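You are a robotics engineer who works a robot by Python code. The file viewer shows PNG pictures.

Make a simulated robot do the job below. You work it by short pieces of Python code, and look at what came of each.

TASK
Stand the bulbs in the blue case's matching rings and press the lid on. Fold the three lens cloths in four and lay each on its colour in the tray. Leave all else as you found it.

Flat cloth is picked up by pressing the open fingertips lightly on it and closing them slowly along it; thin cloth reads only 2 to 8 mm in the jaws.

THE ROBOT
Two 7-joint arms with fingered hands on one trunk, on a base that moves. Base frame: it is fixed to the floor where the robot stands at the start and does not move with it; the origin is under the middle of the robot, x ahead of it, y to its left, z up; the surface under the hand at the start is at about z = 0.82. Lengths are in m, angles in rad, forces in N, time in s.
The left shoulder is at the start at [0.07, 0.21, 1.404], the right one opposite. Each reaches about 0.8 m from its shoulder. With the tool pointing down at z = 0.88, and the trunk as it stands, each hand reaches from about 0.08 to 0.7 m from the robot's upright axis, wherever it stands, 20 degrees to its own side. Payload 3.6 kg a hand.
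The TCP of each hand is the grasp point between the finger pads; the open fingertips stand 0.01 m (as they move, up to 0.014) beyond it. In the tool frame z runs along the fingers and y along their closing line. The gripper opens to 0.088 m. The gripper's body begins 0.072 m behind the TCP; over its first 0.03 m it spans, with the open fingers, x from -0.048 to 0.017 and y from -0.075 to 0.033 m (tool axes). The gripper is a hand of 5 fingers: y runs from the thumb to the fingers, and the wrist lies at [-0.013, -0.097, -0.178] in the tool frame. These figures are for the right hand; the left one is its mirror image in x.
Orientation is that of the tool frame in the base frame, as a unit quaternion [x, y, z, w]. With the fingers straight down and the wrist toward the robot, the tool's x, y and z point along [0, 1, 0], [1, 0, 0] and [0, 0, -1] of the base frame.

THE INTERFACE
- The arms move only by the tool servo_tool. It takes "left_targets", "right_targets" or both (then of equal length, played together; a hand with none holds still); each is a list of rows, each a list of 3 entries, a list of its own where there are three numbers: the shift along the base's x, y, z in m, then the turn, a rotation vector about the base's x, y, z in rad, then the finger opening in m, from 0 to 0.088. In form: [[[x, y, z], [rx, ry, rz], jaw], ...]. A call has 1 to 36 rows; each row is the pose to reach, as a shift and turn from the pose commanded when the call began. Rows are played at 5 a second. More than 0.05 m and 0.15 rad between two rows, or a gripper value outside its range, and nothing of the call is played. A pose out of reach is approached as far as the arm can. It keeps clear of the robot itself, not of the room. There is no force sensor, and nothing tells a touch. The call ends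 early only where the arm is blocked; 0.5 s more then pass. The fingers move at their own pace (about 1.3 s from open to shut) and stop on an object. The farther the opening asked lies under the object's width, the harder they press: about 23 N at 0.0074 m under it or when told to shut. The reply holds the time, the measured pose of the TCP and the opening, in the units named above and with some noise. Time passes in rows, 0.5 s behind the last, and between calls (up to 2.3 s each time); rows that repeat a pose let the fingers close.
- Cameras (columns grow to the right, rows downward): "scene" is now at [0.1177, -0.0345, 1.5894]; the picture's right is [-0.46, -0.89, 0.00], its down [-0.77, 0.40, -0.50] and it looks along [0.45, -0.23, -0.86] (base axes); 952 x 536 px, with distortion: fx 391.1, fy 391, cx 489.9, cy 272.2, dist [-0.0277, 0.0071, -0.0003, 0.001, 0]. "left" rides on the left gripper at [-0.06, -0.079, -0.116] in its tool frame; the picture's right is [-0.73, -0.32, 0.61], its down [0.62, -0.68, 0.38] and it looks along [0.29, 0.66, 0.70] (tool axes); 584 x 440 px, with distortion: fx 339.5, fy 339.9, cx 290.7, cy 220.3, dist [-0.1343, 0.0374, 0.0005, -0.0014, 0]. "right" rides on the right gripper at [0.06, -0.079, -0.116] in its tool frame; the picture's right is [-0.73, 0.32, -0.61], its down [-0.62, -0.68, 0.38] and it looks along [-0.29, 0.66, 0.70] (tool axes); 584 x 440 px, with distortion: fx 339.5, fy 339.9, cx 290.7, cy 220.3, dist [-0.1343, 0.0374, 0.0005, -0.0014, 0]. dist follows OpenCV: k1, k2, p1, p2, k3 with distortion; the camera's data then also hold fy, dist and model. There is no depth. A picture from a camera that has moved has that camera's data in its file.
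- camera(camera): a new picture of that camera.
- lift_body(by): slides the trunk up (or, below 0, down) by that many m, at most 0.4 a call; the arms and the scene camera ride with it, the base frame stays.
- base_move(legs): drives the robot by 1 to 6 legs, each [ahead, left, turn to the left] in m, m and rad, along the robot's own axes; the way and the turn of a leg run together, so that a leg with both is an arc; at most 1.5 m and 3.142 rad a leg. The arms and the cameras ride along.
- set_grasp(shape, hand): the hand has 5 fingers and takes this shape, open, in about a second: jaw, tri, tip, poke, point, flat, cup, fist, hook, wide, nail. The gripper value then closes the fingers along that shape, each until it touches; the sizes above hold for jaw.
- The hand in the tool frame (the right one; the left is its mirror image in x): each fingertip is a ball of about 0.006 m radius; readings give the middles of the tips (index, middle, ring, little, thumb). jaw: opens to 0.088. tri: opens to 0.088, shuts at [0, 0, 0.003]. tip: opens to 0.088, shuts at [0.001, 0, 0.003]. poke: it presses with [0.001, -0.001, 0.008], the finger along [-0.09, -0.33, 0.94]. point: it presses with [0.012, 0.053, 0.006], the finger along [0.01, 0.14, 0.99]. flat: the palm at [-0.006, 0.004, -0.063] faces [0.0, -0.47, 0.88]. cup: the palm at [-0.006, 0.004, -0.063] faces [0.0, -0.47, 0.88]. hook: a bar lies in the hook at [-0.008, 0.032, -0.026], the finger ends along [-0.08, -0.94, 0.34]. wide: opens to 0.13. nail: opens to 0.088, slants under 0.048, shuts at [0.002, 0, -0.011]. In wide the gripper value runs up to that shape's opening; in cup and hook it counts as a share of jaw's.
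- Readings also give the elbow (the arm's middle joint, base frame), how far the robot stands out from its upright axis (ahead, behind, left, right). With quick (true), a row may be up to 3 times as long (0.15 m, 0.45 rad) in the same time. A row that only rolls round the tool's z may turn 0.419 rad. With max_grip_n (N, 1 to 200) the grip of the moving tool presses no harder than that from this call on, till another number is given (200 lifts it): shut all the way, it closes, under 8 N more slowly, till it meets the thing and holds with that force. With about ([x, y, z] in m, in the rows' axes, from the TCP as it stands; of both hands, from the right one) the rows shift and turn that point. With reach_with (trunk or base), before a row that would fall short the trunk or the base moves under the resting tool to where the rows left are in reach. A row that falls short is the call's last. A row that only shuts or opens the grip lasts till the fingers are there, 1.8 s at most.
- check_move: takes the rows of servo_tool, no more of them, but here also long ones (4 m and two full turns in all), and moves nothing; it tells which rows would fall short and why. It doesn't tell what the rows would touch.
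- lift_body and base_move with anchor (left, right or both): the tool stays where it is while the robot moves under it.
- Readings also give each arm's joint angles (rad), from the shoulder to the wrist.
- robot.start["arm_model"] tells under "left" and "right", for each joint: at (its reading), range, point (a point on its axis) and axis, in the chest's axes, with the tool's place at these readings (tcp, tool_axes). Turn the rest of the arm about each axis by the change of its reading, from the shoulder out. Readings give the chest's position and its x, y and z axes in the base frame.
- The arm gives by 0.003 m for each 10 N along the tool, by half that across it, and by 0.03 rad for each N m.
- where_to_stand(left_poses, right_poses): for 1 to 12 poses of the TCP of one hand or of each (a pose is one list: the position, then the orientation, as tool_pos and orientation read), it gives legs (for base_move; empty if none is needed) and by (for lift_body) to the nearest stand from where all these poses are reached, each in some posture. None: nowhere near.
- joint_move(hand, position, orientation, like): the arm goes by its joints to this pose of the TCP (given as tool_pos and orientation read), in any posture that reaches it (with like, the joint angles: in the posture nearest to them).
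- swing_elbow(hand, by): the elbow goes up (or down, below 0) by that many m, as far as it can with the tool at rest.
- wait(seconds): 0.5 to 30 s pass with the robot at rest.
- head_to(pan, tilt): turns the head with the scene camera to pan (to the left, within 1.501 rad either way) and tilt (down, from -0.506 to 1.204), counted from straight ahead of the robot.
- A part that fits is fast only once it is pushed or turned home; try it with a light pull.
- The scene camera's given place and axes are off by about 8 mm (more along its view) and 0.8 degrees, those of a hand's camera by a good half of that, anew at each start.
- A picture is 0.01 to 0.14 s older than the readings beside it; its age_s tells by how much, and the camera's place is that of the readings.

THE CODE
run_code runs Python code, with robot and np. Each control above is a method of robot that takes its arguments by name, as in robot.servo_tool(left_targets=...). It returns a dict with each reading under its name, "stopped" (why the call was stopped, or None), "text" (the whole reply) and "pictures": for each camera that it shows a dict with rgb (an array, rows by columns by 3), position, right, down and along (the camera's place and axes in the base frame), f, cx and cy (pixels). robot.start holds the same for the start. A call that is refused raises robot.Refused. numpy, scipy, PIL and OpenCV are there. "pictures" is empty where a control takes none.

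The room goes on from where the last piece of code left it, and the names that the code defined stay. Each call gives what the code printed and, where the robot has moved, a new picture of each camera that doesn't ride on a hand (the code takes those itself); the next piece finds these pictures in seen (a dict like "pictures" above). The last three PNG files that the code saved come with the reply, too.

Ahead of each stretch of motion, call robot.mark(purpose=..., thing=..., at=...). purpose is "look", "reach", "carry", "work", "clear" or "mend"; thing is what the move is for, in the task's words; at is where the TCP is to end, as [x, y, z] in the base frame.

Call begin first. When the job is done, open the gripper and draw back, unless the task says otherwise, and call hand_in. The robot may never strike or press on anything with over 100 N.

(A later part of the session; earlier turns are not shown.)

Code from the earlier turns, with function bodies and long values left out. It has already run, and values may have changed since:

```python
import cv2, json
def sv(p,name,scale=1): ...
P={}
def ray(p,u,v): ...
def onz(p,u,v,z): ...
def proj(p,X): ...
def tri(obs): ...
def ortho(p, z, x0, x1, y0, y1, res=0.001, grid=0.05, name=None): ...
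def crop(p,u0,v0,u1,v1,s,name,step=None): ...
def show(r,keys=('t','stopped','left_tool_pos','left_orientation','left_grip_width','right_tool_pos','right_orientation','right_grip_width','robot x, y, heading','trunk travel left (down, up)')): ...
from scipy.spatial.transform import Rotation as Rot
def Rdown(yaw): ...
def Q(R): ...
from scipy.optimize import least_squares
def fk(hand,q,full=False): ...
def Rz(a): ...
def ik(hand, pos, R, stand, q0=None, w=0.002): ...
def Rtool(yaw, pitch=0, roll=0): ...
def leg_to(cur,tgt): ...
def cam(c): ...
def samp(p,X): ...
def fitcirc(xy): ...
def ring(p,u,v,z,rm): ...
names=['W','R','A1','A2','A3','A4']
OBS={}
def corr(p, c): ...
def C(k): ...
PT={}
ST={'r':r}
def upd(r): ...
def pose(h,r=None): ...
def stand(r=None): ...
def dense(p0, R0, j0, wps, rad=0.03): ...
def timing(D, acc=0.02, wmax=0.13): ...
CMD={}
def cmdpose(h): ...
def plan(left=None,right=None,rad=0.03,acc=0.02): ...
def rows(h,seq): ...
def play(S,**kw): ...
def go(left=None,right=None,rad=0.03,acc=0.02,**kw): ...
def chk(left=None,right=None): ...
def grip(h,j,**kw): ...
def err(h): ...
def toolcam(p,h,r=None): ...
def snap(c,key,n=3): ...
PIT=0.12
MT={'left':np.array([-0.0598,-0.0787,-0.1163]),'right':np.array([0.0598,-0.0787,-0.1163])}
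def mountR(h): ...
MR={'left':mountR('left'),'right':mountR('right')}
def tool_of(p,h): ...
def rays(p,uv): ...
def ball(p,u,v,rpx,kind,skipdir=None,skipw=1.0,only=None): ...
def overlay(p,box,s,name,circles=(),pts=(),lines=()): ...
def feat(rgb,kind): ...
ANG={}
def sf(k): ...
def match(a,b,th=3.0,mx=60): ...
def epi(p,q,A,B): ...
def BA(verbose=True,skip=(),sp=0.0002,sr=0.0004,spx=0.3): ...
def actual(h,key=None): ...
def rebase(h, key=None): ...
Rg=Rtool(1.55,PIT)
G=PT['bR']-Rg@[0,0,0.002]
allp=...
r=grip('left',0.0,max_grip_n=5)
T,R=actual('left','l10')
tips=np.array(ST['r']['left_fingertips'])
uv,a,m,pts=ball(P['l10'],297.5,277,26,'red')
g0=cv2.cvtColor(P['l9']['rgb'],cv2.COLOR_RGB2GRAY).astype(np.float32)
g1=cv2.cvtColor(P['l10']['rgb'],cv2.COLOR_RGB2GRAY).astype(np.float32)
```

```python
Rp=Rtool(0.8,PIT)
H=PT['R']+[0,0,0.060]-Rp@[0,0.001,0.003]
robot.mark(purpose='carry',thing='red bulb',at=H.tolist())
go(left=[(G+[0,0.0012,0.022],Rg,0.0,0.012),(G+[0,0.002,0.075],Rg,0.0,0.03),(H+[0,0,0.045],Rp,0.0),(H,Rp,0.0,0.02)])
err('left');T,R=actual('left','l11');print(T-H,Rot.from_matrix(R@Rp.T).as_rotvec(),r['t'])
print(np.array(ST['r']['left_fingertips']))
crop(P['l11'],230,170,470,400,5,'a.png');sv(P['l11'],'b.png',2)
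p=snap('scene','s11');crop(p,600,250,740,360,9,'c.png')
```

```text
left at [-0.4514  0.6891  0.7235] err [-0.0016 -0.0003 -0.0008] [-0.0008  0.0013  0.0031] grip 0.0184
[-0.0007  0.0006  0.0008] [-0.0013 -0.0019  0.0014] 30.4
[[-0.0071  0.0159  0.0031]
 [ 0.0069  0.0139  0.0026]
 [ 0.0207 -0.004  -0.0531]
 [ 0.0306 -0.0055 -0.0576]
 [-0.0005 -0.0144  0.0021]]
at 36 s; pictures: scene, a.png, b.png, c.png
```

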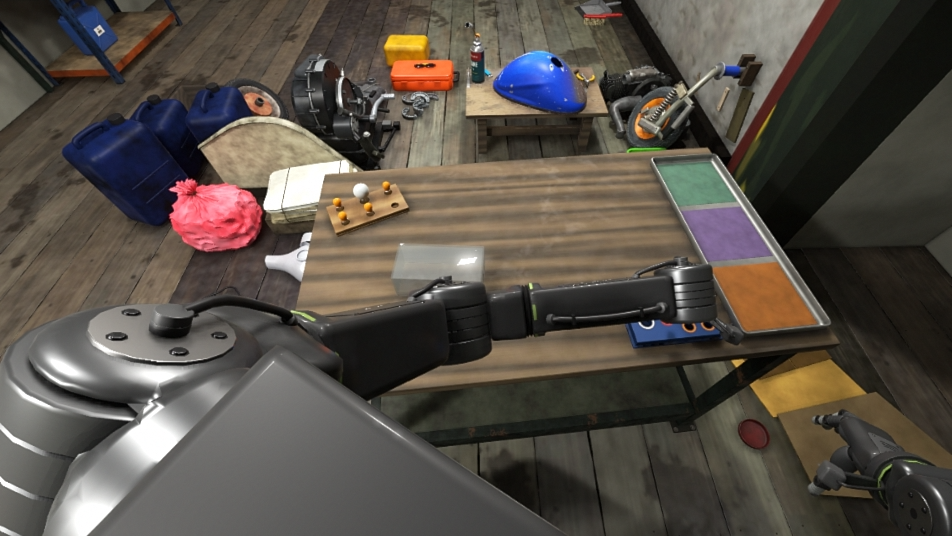

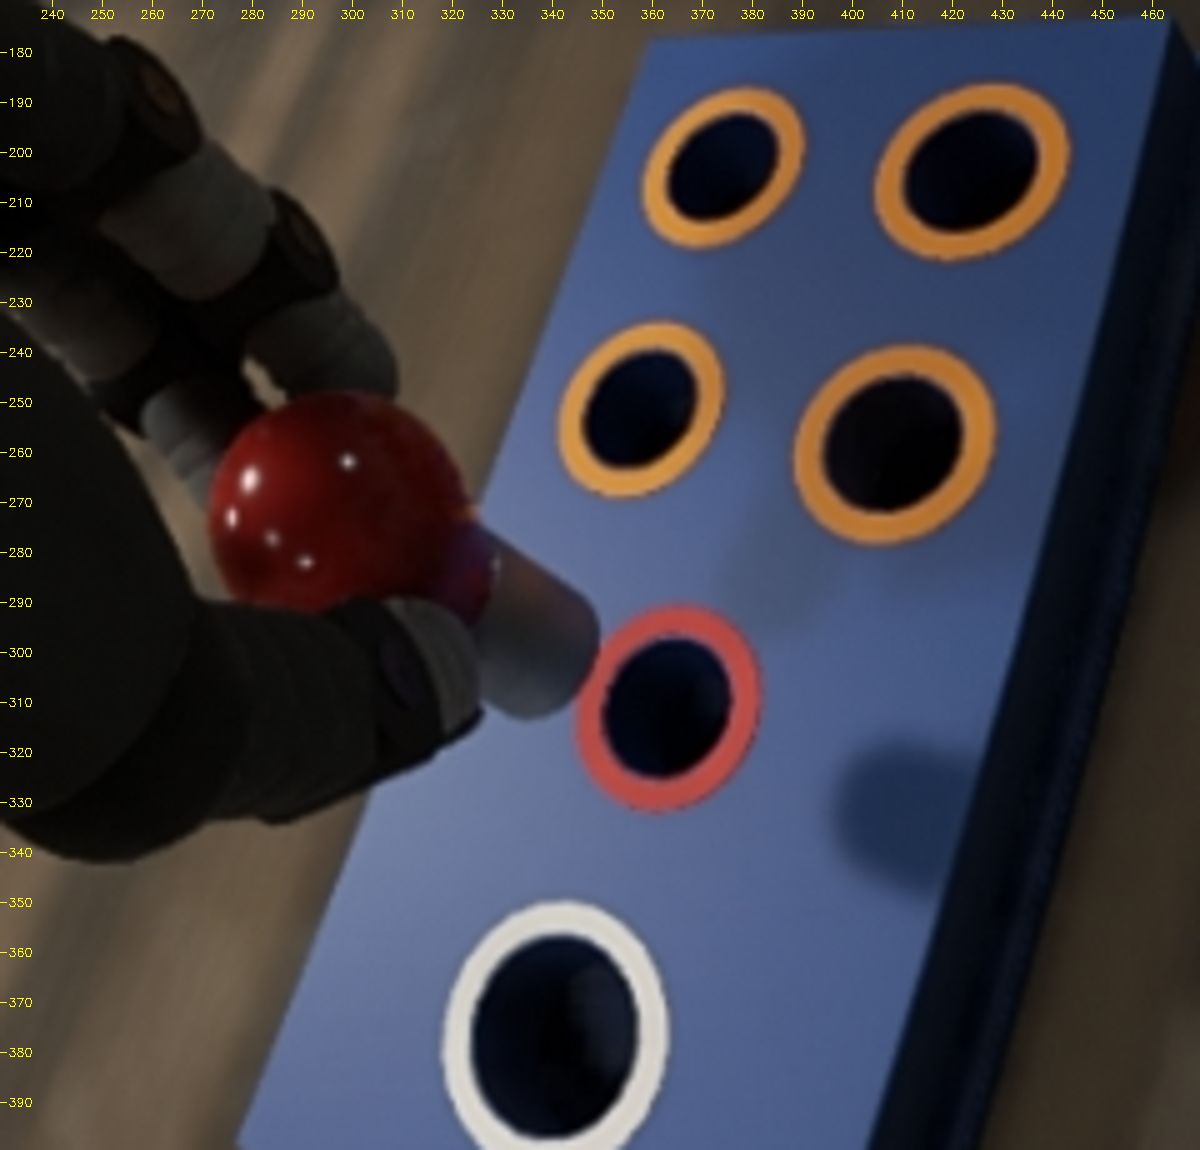

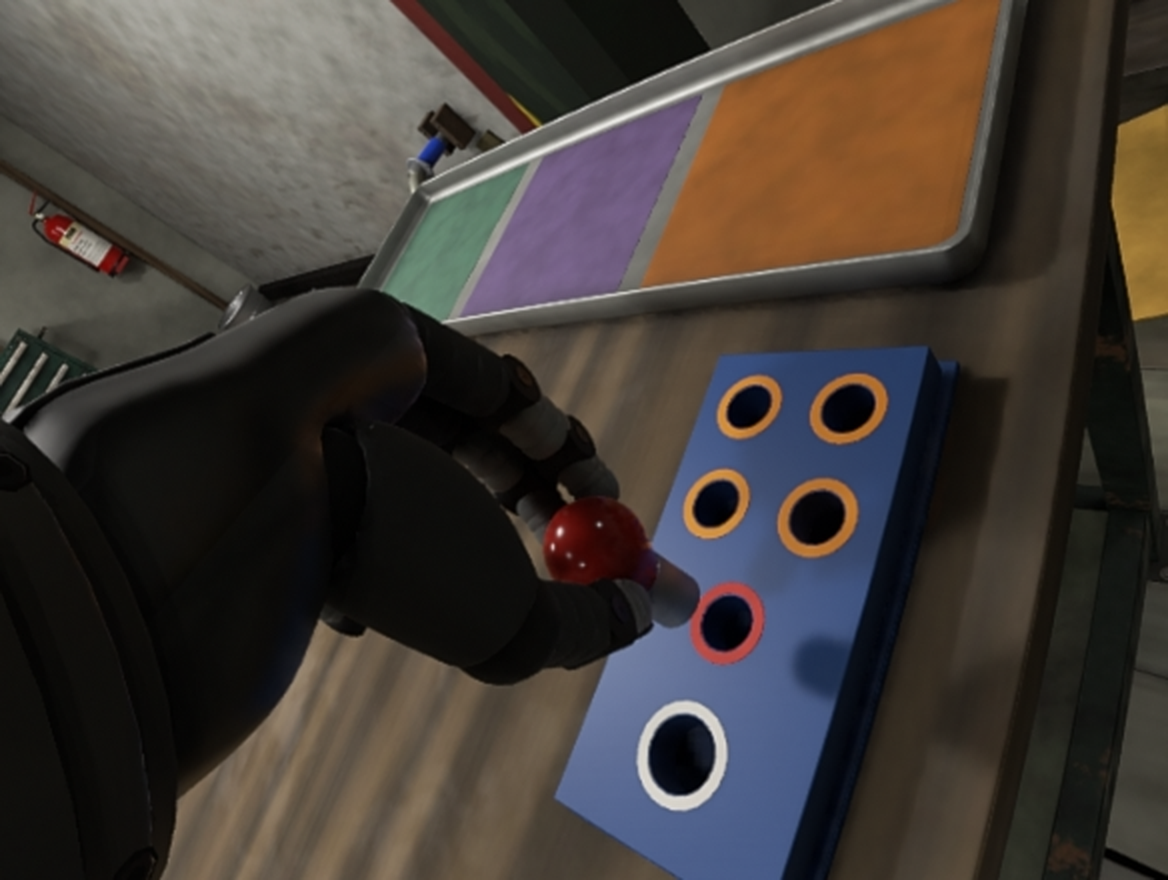

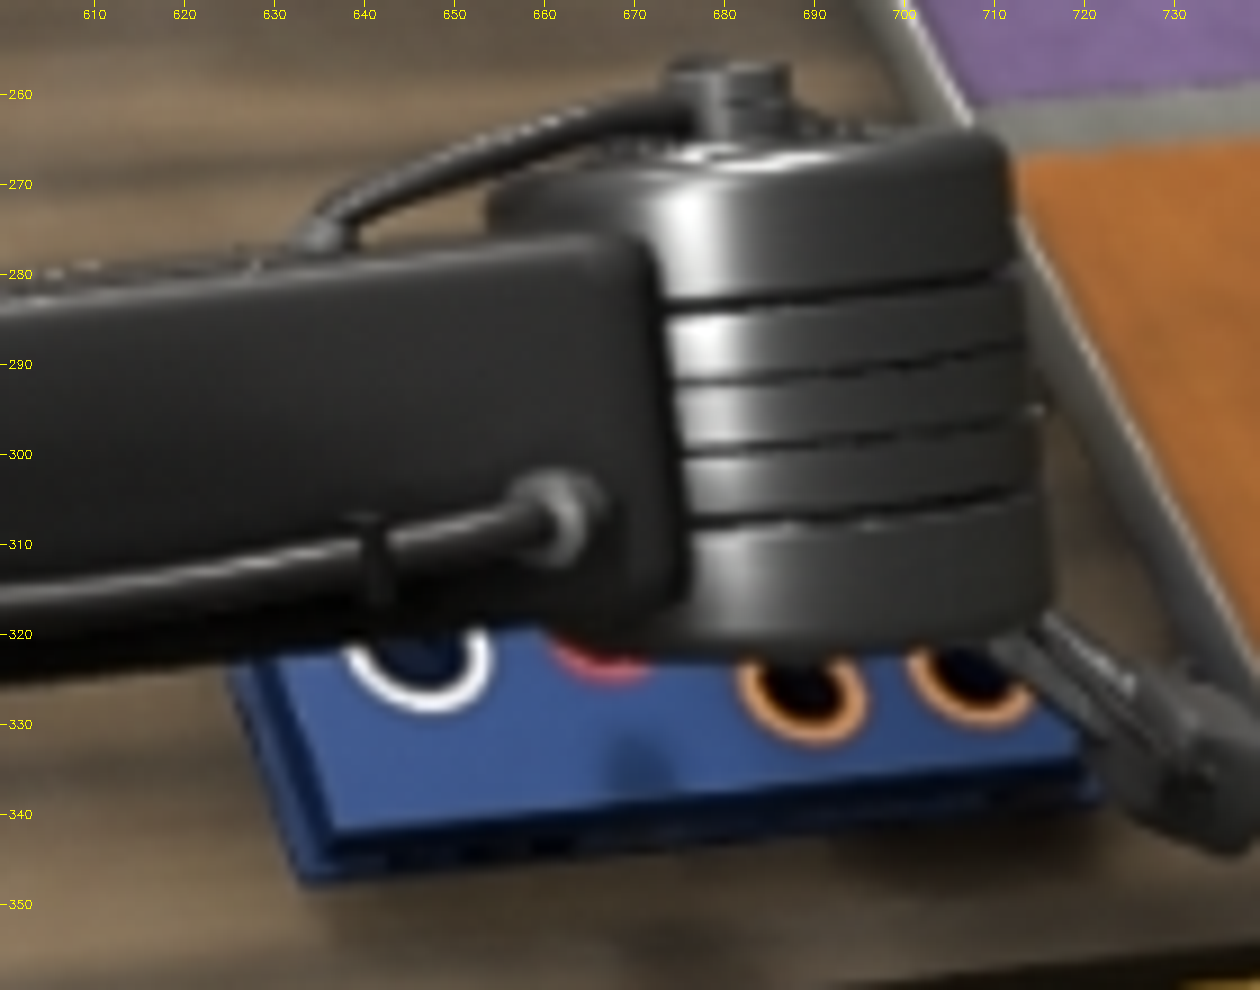

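```python
def rings(k,ns=names):
    for n in ns:
        u,v=proj(C(k),PT[n])[0]
        try:
            uv,ri,ro,e,m=ring(C(k),u,v,PT[n][2],0.0131 if n=='W' else 0.0105)
            if m>=30 and e<0.00015: OBS[(k,n)]=uv
            print(k,n,uv-[u,v],round(ri,4),round(ro,4),round(e,5),m)
        except Exception as ex: print(k,n,'fail')
rings('l11');print(match('l11','l7'),match('l11','s7'),match('l11','l6'))
BA(2,sp=0.0005,sr=0.0007)
uv,a,m,pts=ball(P['l11'],297,273,25.5,'red');print(uv,a,m)
crop(P['l11'],290,250,370,330,12,'a.png');crop(P['l9'],290,250,370,330,12,'b.png')
```

```text
l11 W [-1.0579 -1.3668] 0.0111 0.0149 5e-05 60
l11 R [-0.9234 -1.6205] 0.0085 0.0123 4e-05 60
l11 A1 [-0.9685 -1.7881] 0.0085 0.0124 3e-05 60
l11 A2 [-0.7937 -1.9732] 0.0085 0.0125 4e-05 60
l11 A3 [-0.7023 -1.9491] 0.0086 0.0124 3e-05 60
l11 A4 [-0.7171 -2.17  ] 0.0086 0.0124 3e-05 60
(153, 60, np.float64(0.47)) (46, 18, np.float64(0.37)) (134, 60, np.float64(0.42))
cost 926.2316459015188 n 1500
s [ 0.0003  0.0012 -0.002  -0.0014  0.0065  0.0114] [0.0007 0.0009 0.0013 0.0008 0.0007 0.0007]
l [-0.0004  0.0025 -0.0059 -0.0004  0.0045 -0.0013] [0.0004 0.0005 0.0014 0.0009 0.001  0.0009]
r [-0.0046  0.0024  0.0069 -0.0046  0.006  -0.0055] [0.0013 0.0009 0.0014 0.0012 0.0012 0.0011]
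A1 [-0.4121  0.7066  0.6625] [0.0006 0.001  0.0012]
A2 [-0.3762  0.7055  0.6625] [0.0006 0.001  0.0012]
A3 [-0.4132  0.6706  0.6626] [0.0006 0.001  0.0012]
A4 [-0.3772  0.6696  0.6625] [0.0006 0.001  0.0012]
R [-0.4486  0.6896  0.6626] [0.0005 0.001  0.0012]
W [-0.4874  0.6907  0.6626] [0.0005 0.001  0.0012]
b1 [-1.0579  1.0233  0.6799] [0.0013 0.0018 0.002 ]
b2 [-1.0033  1.0428  0.6801] [0.0009 0.0011 0.0015]
b3 [-1.0742  1.0684  0.68  ] [0.0011 0.0012 0.0015]
b4 [-0.9647  1.107   0.6809] [0.0009 0.0016 0.0019]
bR [-0.9486  1.062   0.6835] [0.0007 0.0012 0.0016]
bW [-1.0198  1.0875  0.6878] [0.0013 0.0019 0.0019]
l11 [ 0.0003  0.0003  0.0002 -0.0009  0.0002  0.    ]
l6 [ 0.0004  0.0002  0.0003  0.0019 -0.0008 -0.0004]
l7 [ 0.0002 -0.0006 -0.0004  0.0009  0.0001 -0.    ]
l8 [-0.0004 -0.0003  0.0003 -0.0006  0.001   0.0014]
l9 [-0.0008  0.     -0.0004 -0.0003 -0.0004 -0.0005]
r6 [ 0.0003  0.0004  0.     -0.0001  0.0001 -0.0001]
r7 [-0.0004 -0.0003  0.      0.0001  0.      0.0001]
s0 [-0.     -0.0003 -0.0001  0.0001  0.     -0.0001]
s1 [-0.0001  0.0002  0.0001  0.0001 -0.      0.0001]
s2 [-0.0001 -0.      0.0001 -0.0006 -0.0002 -0.0004]
s3 [-0.0001  0.0001 -0.0002  0.0004 -0.0002 -0.0001]
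s5 [ 0.0004  0.     -0.     -0.0001  0.0002  0.0005]
s6 [-0.0001 -0.      0.      0.0002  0.0001 -0.0001]
s7 [ 0.0001 -0.0001  0.     -0.      0.0001  0.0001]
[297.2539 274.0234] 0.07550877339221558 39
at 36 s; pictures: a.png, b.png
```

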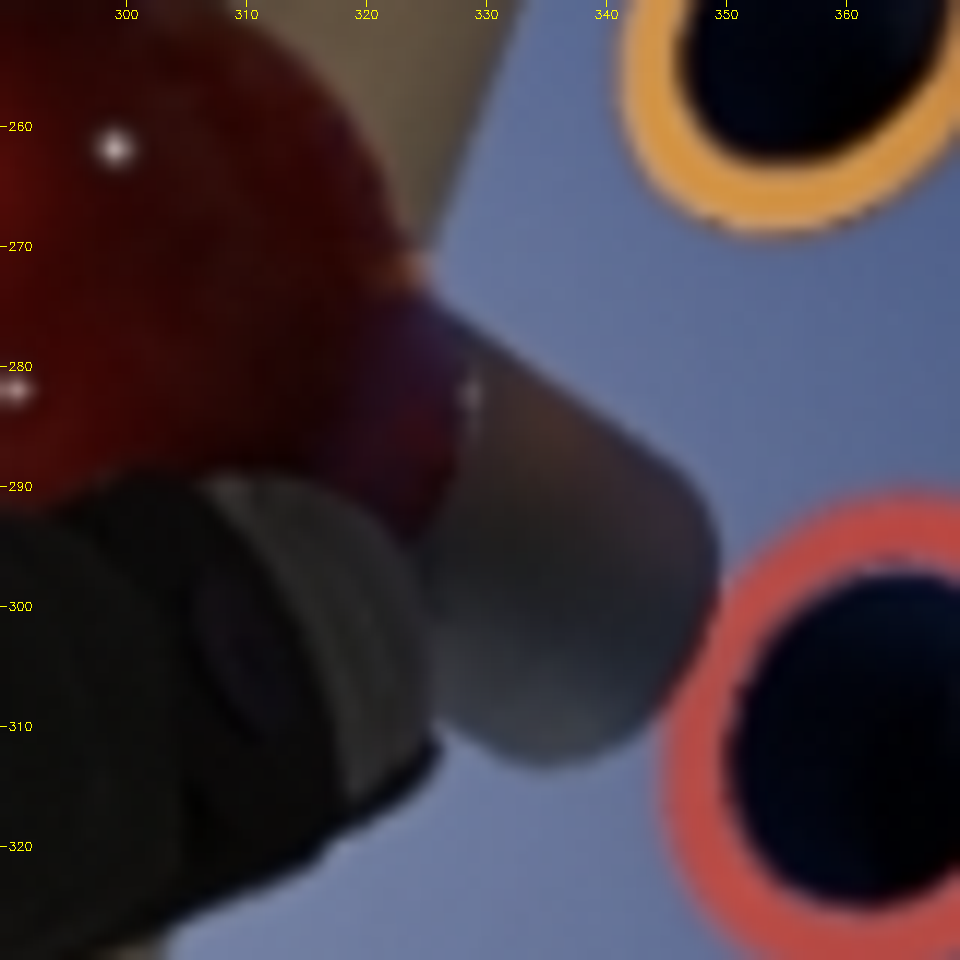

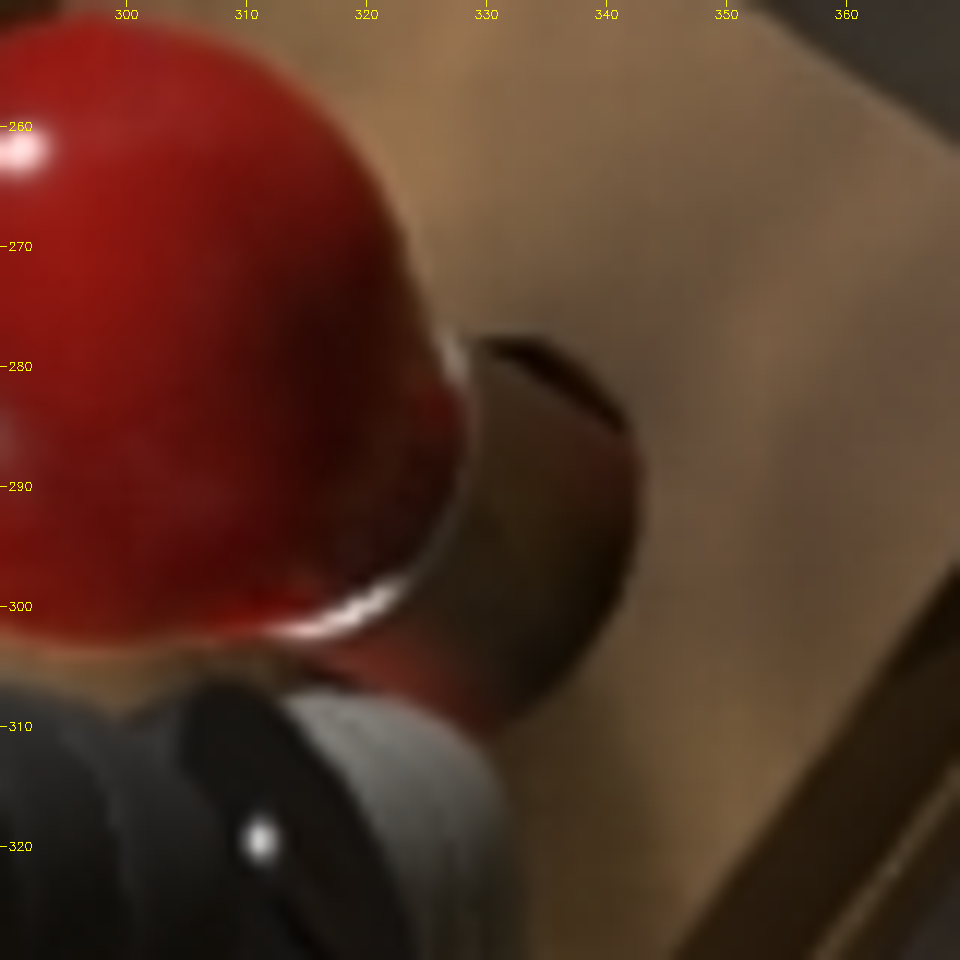

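```python
RAD={'bR':0.01215,'amber':0.00875}
def ballpos(p,uv,a,rr):
    o,d=ray(p,*uv);return o+d*rr/np.sin(a)
def circ3(E,ax,rc,n=72):
    a=np.cross(ax,[1,0,0]);a/=np.linalg.norm(a);b=np.cross(ax,a);an=np.linspace(0,2*np.pi,n)
    return E+rc*(np.outer(np.cos(an),a)+np.outer(np.sin(an),b))
def capres(p,B,E,rc,pts,Lc=0.02):
    ax=(E-B)/np.linalg.norm(E-B)
    uv=np.vstack([proj(p,circ3(E,ax,rc)),proj(p,circ3(E-ax*Lc,ax,rc))])
    from scipy.spatial import ConvexHull
    eq=ConvexHull(uv).equations
    return (np.array(pts)@eq[:,:2].T+eq[:,2]).max(1)
cp=[(326.5,275.2),(332,279.4),(338,283.5),(344,287.3),(347.3,290.5),(349.3,296),(348.8,301),(346.5,306),(343,310.3),(339,312.7),(335,313.4),(330,312.2),(326.5,309.8)]
p11=C('l11');T11,R11=tool_of(P['l11'],'left');T9,R9=tool_of(P['l9'],'left')
B11=ballpos(p11,uv,a,RAD['bR']);B9=ballpos(C('l9'),OBS[('l9','bR')],ANG[('l9','bR')],RAD['bR'])
print('ball in tool',R11.T@(B11-T11),R9.T@(B9-T9))
for L in (0.030,0.032,0.034,0.036,0.038):
    def f(x):
        ax=np.array([x[0],x[1],-1]);ax/=np.linalg.norm(ax);return capres(p11,B11,B11+L*ax,x[2],cp)
    s=least_squares(f,[0,0,0.0075],x_scale=[0.01,0.01,0.0005],diff_step=None)
    ax=np.array([s.x[0],s.x[1],-1]);ax/=np.linalg.norm(ax);E=B11+L*ax
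    print(L,s.x,np.std(s.fun),'E tool',R11.T@(E-T11),'E pred',R9.T@(B9-[0,0,L]-T9),'E-hole',E-PT['R'])
# rack: top, hole, table height
print(proj(C('l9'),[B9-[0,0,d] for d in (0.015,0.02,0.025,0.03)]))
print('rack corner',tri([(C('l9'),385.5,273),(C('l8'),428,310),(C('s7'),408.3,206)]))
print('rack corner bottom',tri([(C('l9'),397.5,283),(C('l8'),435.5,316),(C('s7'),409,210)]))
```

```text
ball in tool [-0.0005  0.0019  0.003 ] [-0.0001  0.0005  0.0034]
0.03 [-0.0839 -0.1758  0.0072] 0.1882926607755087 E tool [-0.0023 -0.007   0.0316] E pred [ 0.     -0.003   0.0332] E-hole [-0.0025 -0.0036  0.0303]
0.032 [-0.0611 -0.0924  0.0073] 0.12368391204698258 E tool [-0.0011 -0.0054  0.0341] E pred [ 0.     -0.0032  0.0352] E-hole [-0.002  -0.0014  0.0279]
0.034 [-0.0437 -0.0285  0.0074] 0.11973867109075673 E tool [-0.0001 -0.0039  0.0365] E pred [ 0.     -0.0035  0.0372] E-hole [-0.0015  0.0006  0.0258]
0.036 [-0.0296  0.0231  0.0075] 0.14677811590726605 E tool [ 0.0009 -0.0026  0.0387] E pred [ 0.     -0.0037  0.0391] E-hole [-0.0011  0.0024  0.0237]
0.038 [-0.0178  0.0663  0.0076] 0.18169633381169115 E tool [ 0.0018 -0.0013  0.0408] E pred [ 0.     -0.004   0.0411] E-hole [-0.0007  0.0041  0.0218]
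[[316.744  287.8368]
 [322.5184 291.1377]
 [328.0737 294.3086]
 [333.4207 297.3563]]
rack corner (array([-0.9166,  1.0501,  0.6603]), [array([ 0.1, -0.1]), array([ 0.3, -0.2]), array([-0.1,  0. ])])
rack corner bottom (array([-0.9168,  1.05  ,  0.6474]), [array([-0.4, -0.2]), array([0.1, 0.2]), array([0.1, 0. ])])
at 36 s; pictures: none, as the robot has not moved
```

```python
def holeshift(k):
    # shift that brings the stored rings onto this picture (removes the picture's own pose noise)
    ns=[n for n in names if (k,n) in OBS];p=C(k)
    s=least_squares(lambda d:(proj(p,[PT[n]+d for n in ns])-np.array([OBS[(k,n)] for n in ns])).ravel(),np.zeros(3),x_scale=0.001)
    return s.x,np.std(s.fun)
def align(a,b):
    v=np.cross(a,b);s=np.linalg.norm(v)
    return Rot.from_rotvec(v/s*np.arcsin(min(1,s))).as_matrix() if s>1e-9 else np.eye(3)
d,e=holeshift('l11');print(d,e)
L=0.034;ax=np.array([-0.0437,-0.0285,-1]);ax/=np.linalg.norm(ax);E=B11+L*ax
Et=R11.T@(E-T11);Rn=align(ax,np.array([0,0,-1.]))@R11
hole=PT['R']+d
CMD['left']=(T11,R11)
tgt=hole+[0,0,0.003]-Rn@Et
robot.mark(purpose='carry',thing='red bulb',at=(tgt-[0,0,0.015]).tolist())
go(left=[(tgt+[0,0,0.008],Rn,0.0,0.01),(tgt,Rn,0.0,0.006)])
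err('left');T,R=actual('left','l12');print(T-tgt,Rot.from_matrix(R@Rn.T).as_rotvec())
rings('l12');d,e=holeshift('l12');print(d,e,'E-hole',T+R@Et-PT['R']-d)
overlay(C('l12'),(260,230,380,350),8,'a.png',lines=[circ3(T+R@Et,np.array([0,0,-1.]),0.0074),circ3(PT['R']+d,np.array([0,0,-1.]),0.0085)])
crop(P['l12'],260,230,380,350,8,'b.png')
```

```text
[0.0002 0.     0.0008] 0.027084189679659747
left at [-0.4515  0.6891  0.6997] err [-0.0011  0.0008 -0.0033] [ 0.0006  0.0051 -0.0003] grip 0.0184
[-0.0012  0.0015 -0.0004] [ 0.0037  0.0049 -0.0002]
l12 W [-1.5163 -0.1715] 0.011 0.0148 4e-05 60
l12 R [-1.605 -0.197] 0.0088 0.0122 0.00015 48
l12 A1 [-1.3    -0.0843] 0.0085 0.0123 4e-05 60
l12 A2 [-1.2111 -0.0197] 0.0084 0.0124 4e-05 60
l12 A3 [-1.4278  0.0063] 0.0085 0.0123 4e-05 60
l12 A4 [-1.3427  0.0784] 0.0085 0.0123 5e-05 60
[-0.0002  0.0006  0.0004] 0.04032652348166167 E-hole [-0.001  0.001  0.003]
at 37 s; pictures: scene, a.png, b.png
```

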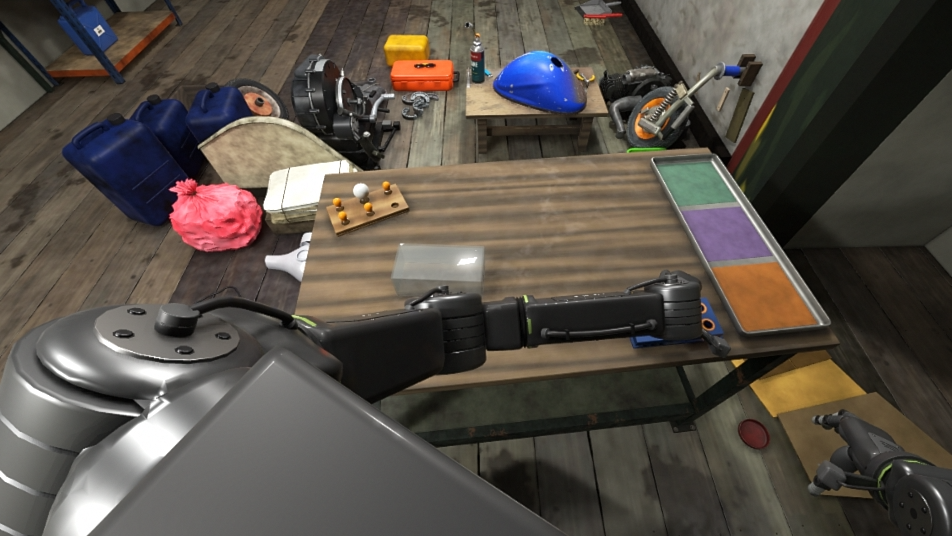

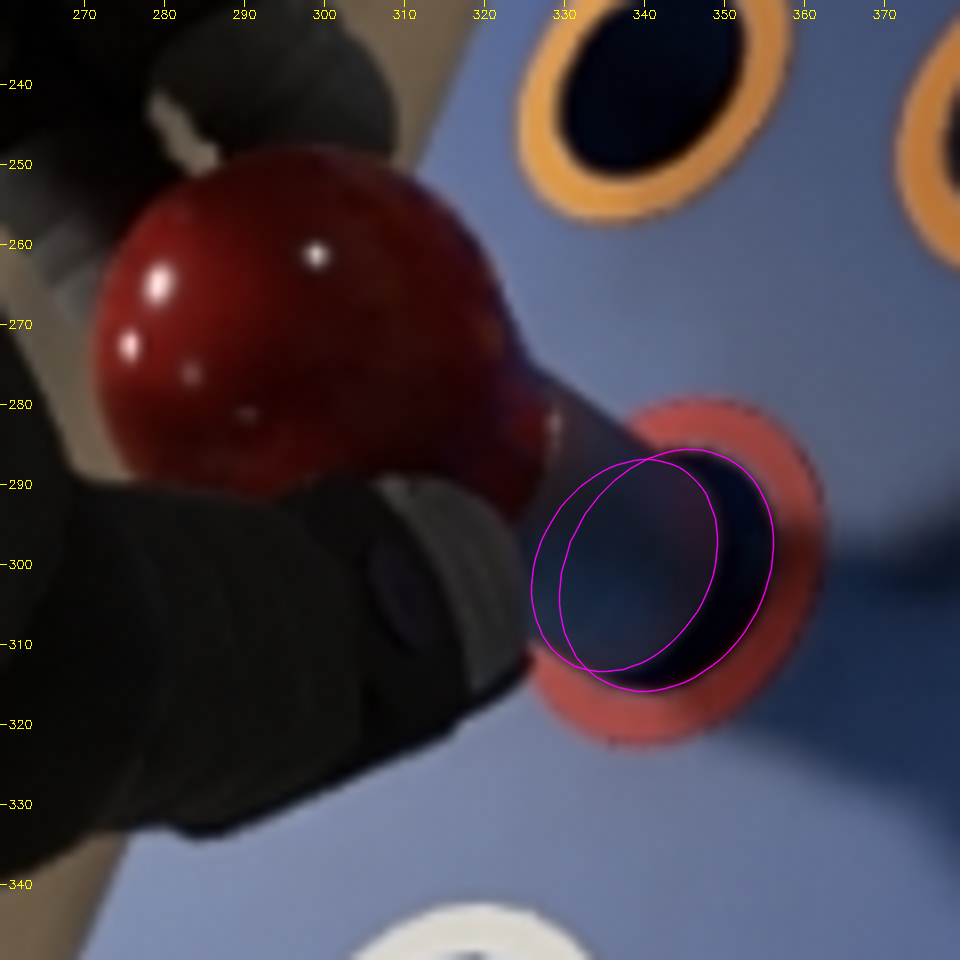

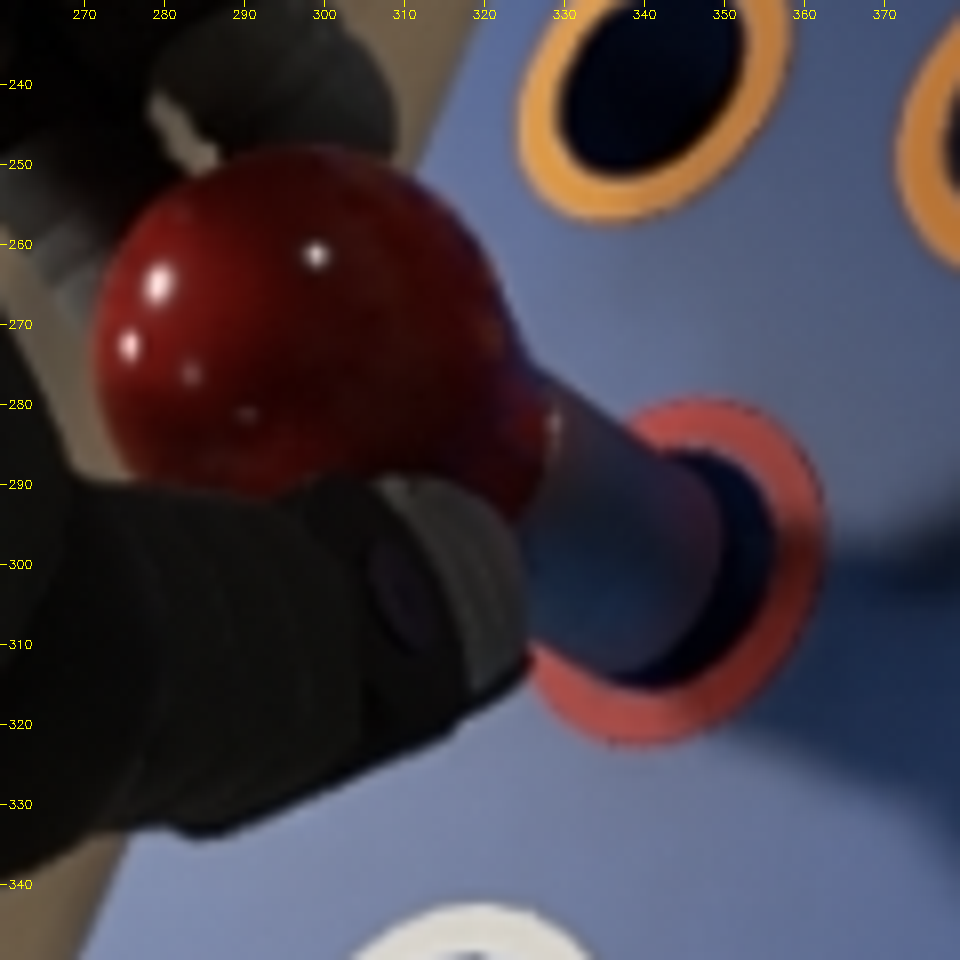

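```python
CMD['left']=(T,R)
t2=T+[0.001,-0.001,0]
go(left=[(t2-[0,0,0.001],R,0.0,0.003),(t2-[0,0,0.010],R,0.0,0.004)],rad=0.001)
err('left');T,R=actual('left','l13')
rings('l13',['W','A1','A2','A3','A4']);d,e=holeshift('l13');print(d,e,'E-hole',T+R@Et-PT['R']-d)
print(ball(P['l13'],297,273,25.5,'red')[:3])
crop(P['l13'],260,230,380,350,8,'b.png')
```

```text
left at [-0.4498  0.688   0.693 ] err [ 0.0008 -0.0008  0.0004] [ 0.0006 -0.0014  0.002 ] grip 0.0186
l13 W [ 1.8216 -0.7121] 0.011 0.0147 5e-05 60
l13 A1 [ 1.4118 -0.8012] 0.0084 0.0122 4e-05 60
l13 A2 [ 1.2942 -0.7081] 0.0084 0.0123 5e-05 60
l13 A3 [ 1.7785 -0.9529] 0.0085 0.0123 4e-05 60
l13 A4 [ 1.4909 -0.8662] 0.0085 0.0123 4e-05 60
[ 0.0007 -0.0007 -0.0002] 0.06493267300627217 E-hole [ 0.0004  0.0001 -0.0043]
(array([293.2676, 272.6507]), np.float64(0.07647754979152575), 32)
at 38 s; pictures: scene, b.png
```

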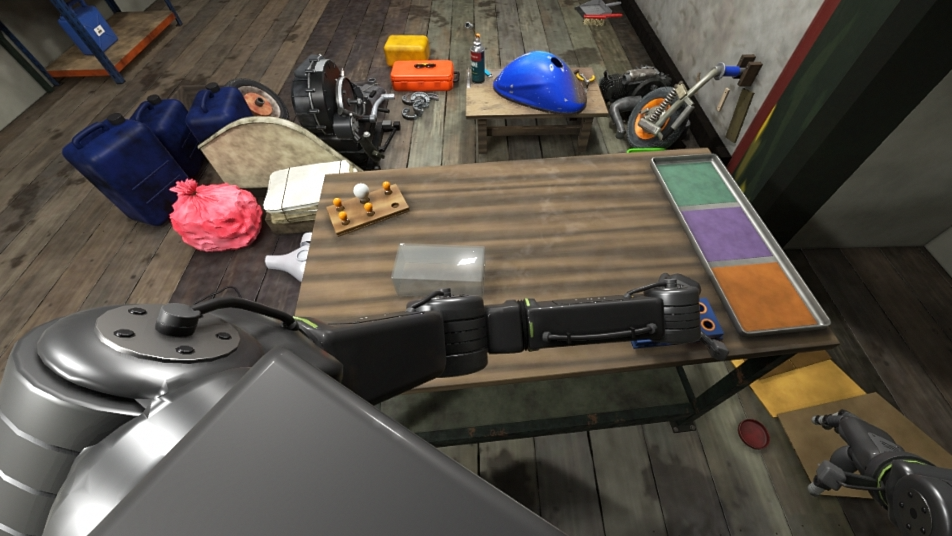

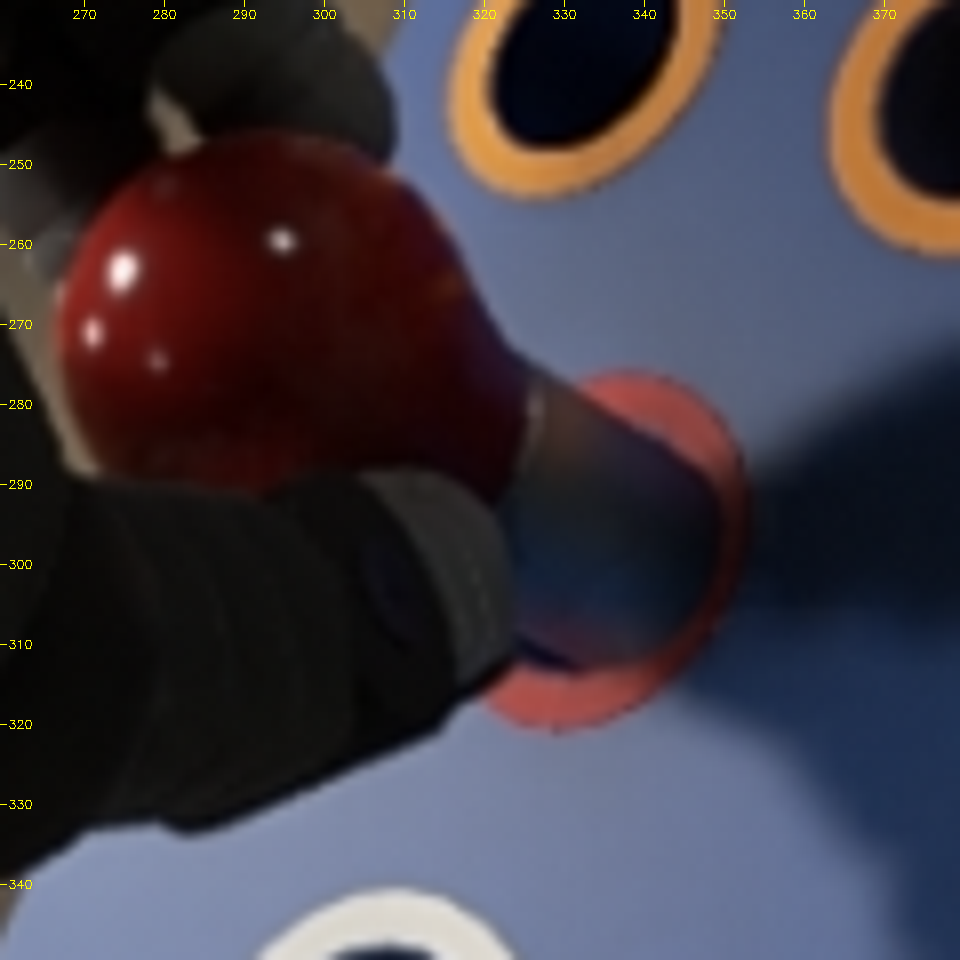

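```python
Rr=Rtool(1.7,0.65);Pr=np.array([-0.335,0.555,0.705])
def fakecam(h,T,R):
    p=dict(P['l11' if h=='left' else 'r6']);p['position']=T+R@MT[h];p['right'],p['down'],p['along']=(R@MR[h]).T;return p
fc=fakecam('right',Pr,Rr);print(fc['position'],proj(fc,[PT[n]+[0,0,0.02] for n in names]))
print(chk(right=[(Pr,Rr)]))
print(ik('right',Pr,Rr,stand()))
```

```text
[-0.3772  0.4154  0.75  ] [[126.7899 112.2004]
 [162.6423 144.6387]
 [201.8145 173.2446]
 [233.0886 201.2416]
 [189.4873 176.5042]
 [225.0751 208.418 ]]
every row is in reach
right fingertips at the last pose, as now bent (base frame): [[-0.348, 0.594, 0.735], [-0.334, 0.597, 0.734], [-0.32, 0.597, 0.737], [-0.306, 0.587, 0.748], [-0.333, 0.516, 0.675]]
(array([ 0.1478,  0.5057, -0.0977,  1.3359,  1.8081, -0.8275, -1.4551]), np.float64(7.509031224844887e-06), array([-0.494 ,  0.1624,  0.8428]))
at 38 s; pictures: scene
```

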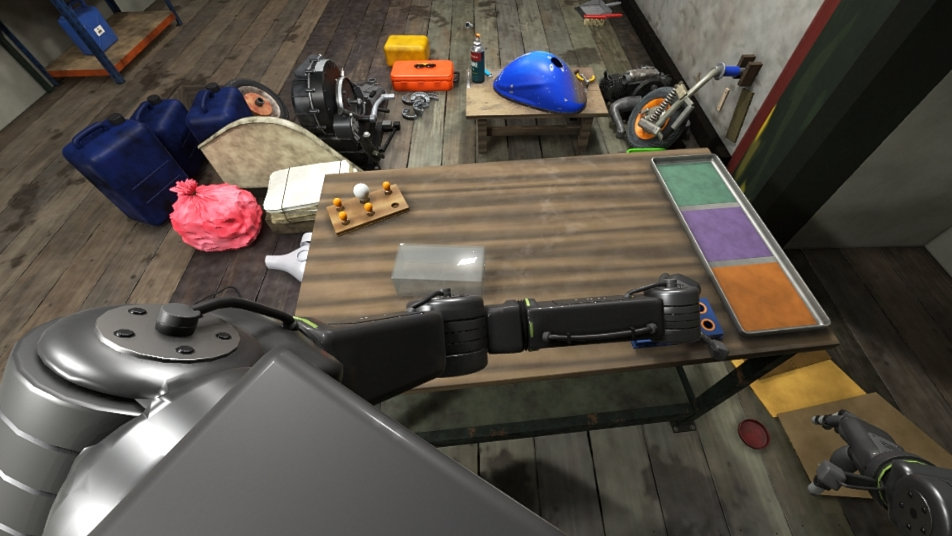

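```python
Rr=Rtool(1.8,0.65);Pr=np.array([-0.305,0.56,0.703])
CMD['left']=(T,R);CMD.pop('right',None)
robot.mark(purpose='mend',thing='red bulb',at=(T+[0,0,0.009]).tolist())
go(left=[(T+[0,0,0.009],R,0.0)],right=[(Pr,Rr,0.088)])
err('left');err('right');T,R=actual('left','l14');snap('right','r14')
sv(P['r14'],'a.png',2);crop(P['l14'],260,230,380,350,8,'b.png')
u,v=proj(C('r14'),PT['R'])[0].astype(int);crop(P['r14'],u-50,v-60,u+50,v+30,10,'c.png')
```

```text
left at [-0.4499  0.6871  0.7005] err [-0.0005 -0.0005 -0.0032] [-0.0027  0.0018  0.0008] grip 0.0187
right at [-0.3084  0.5596  0.7043] err [-0.0034 -0.0004  0.0013] [ 0.0039 -0.0022 -0.0017] grip 0.0877
at 41 s; pictures: scene, a.png, b.png, c.png
```

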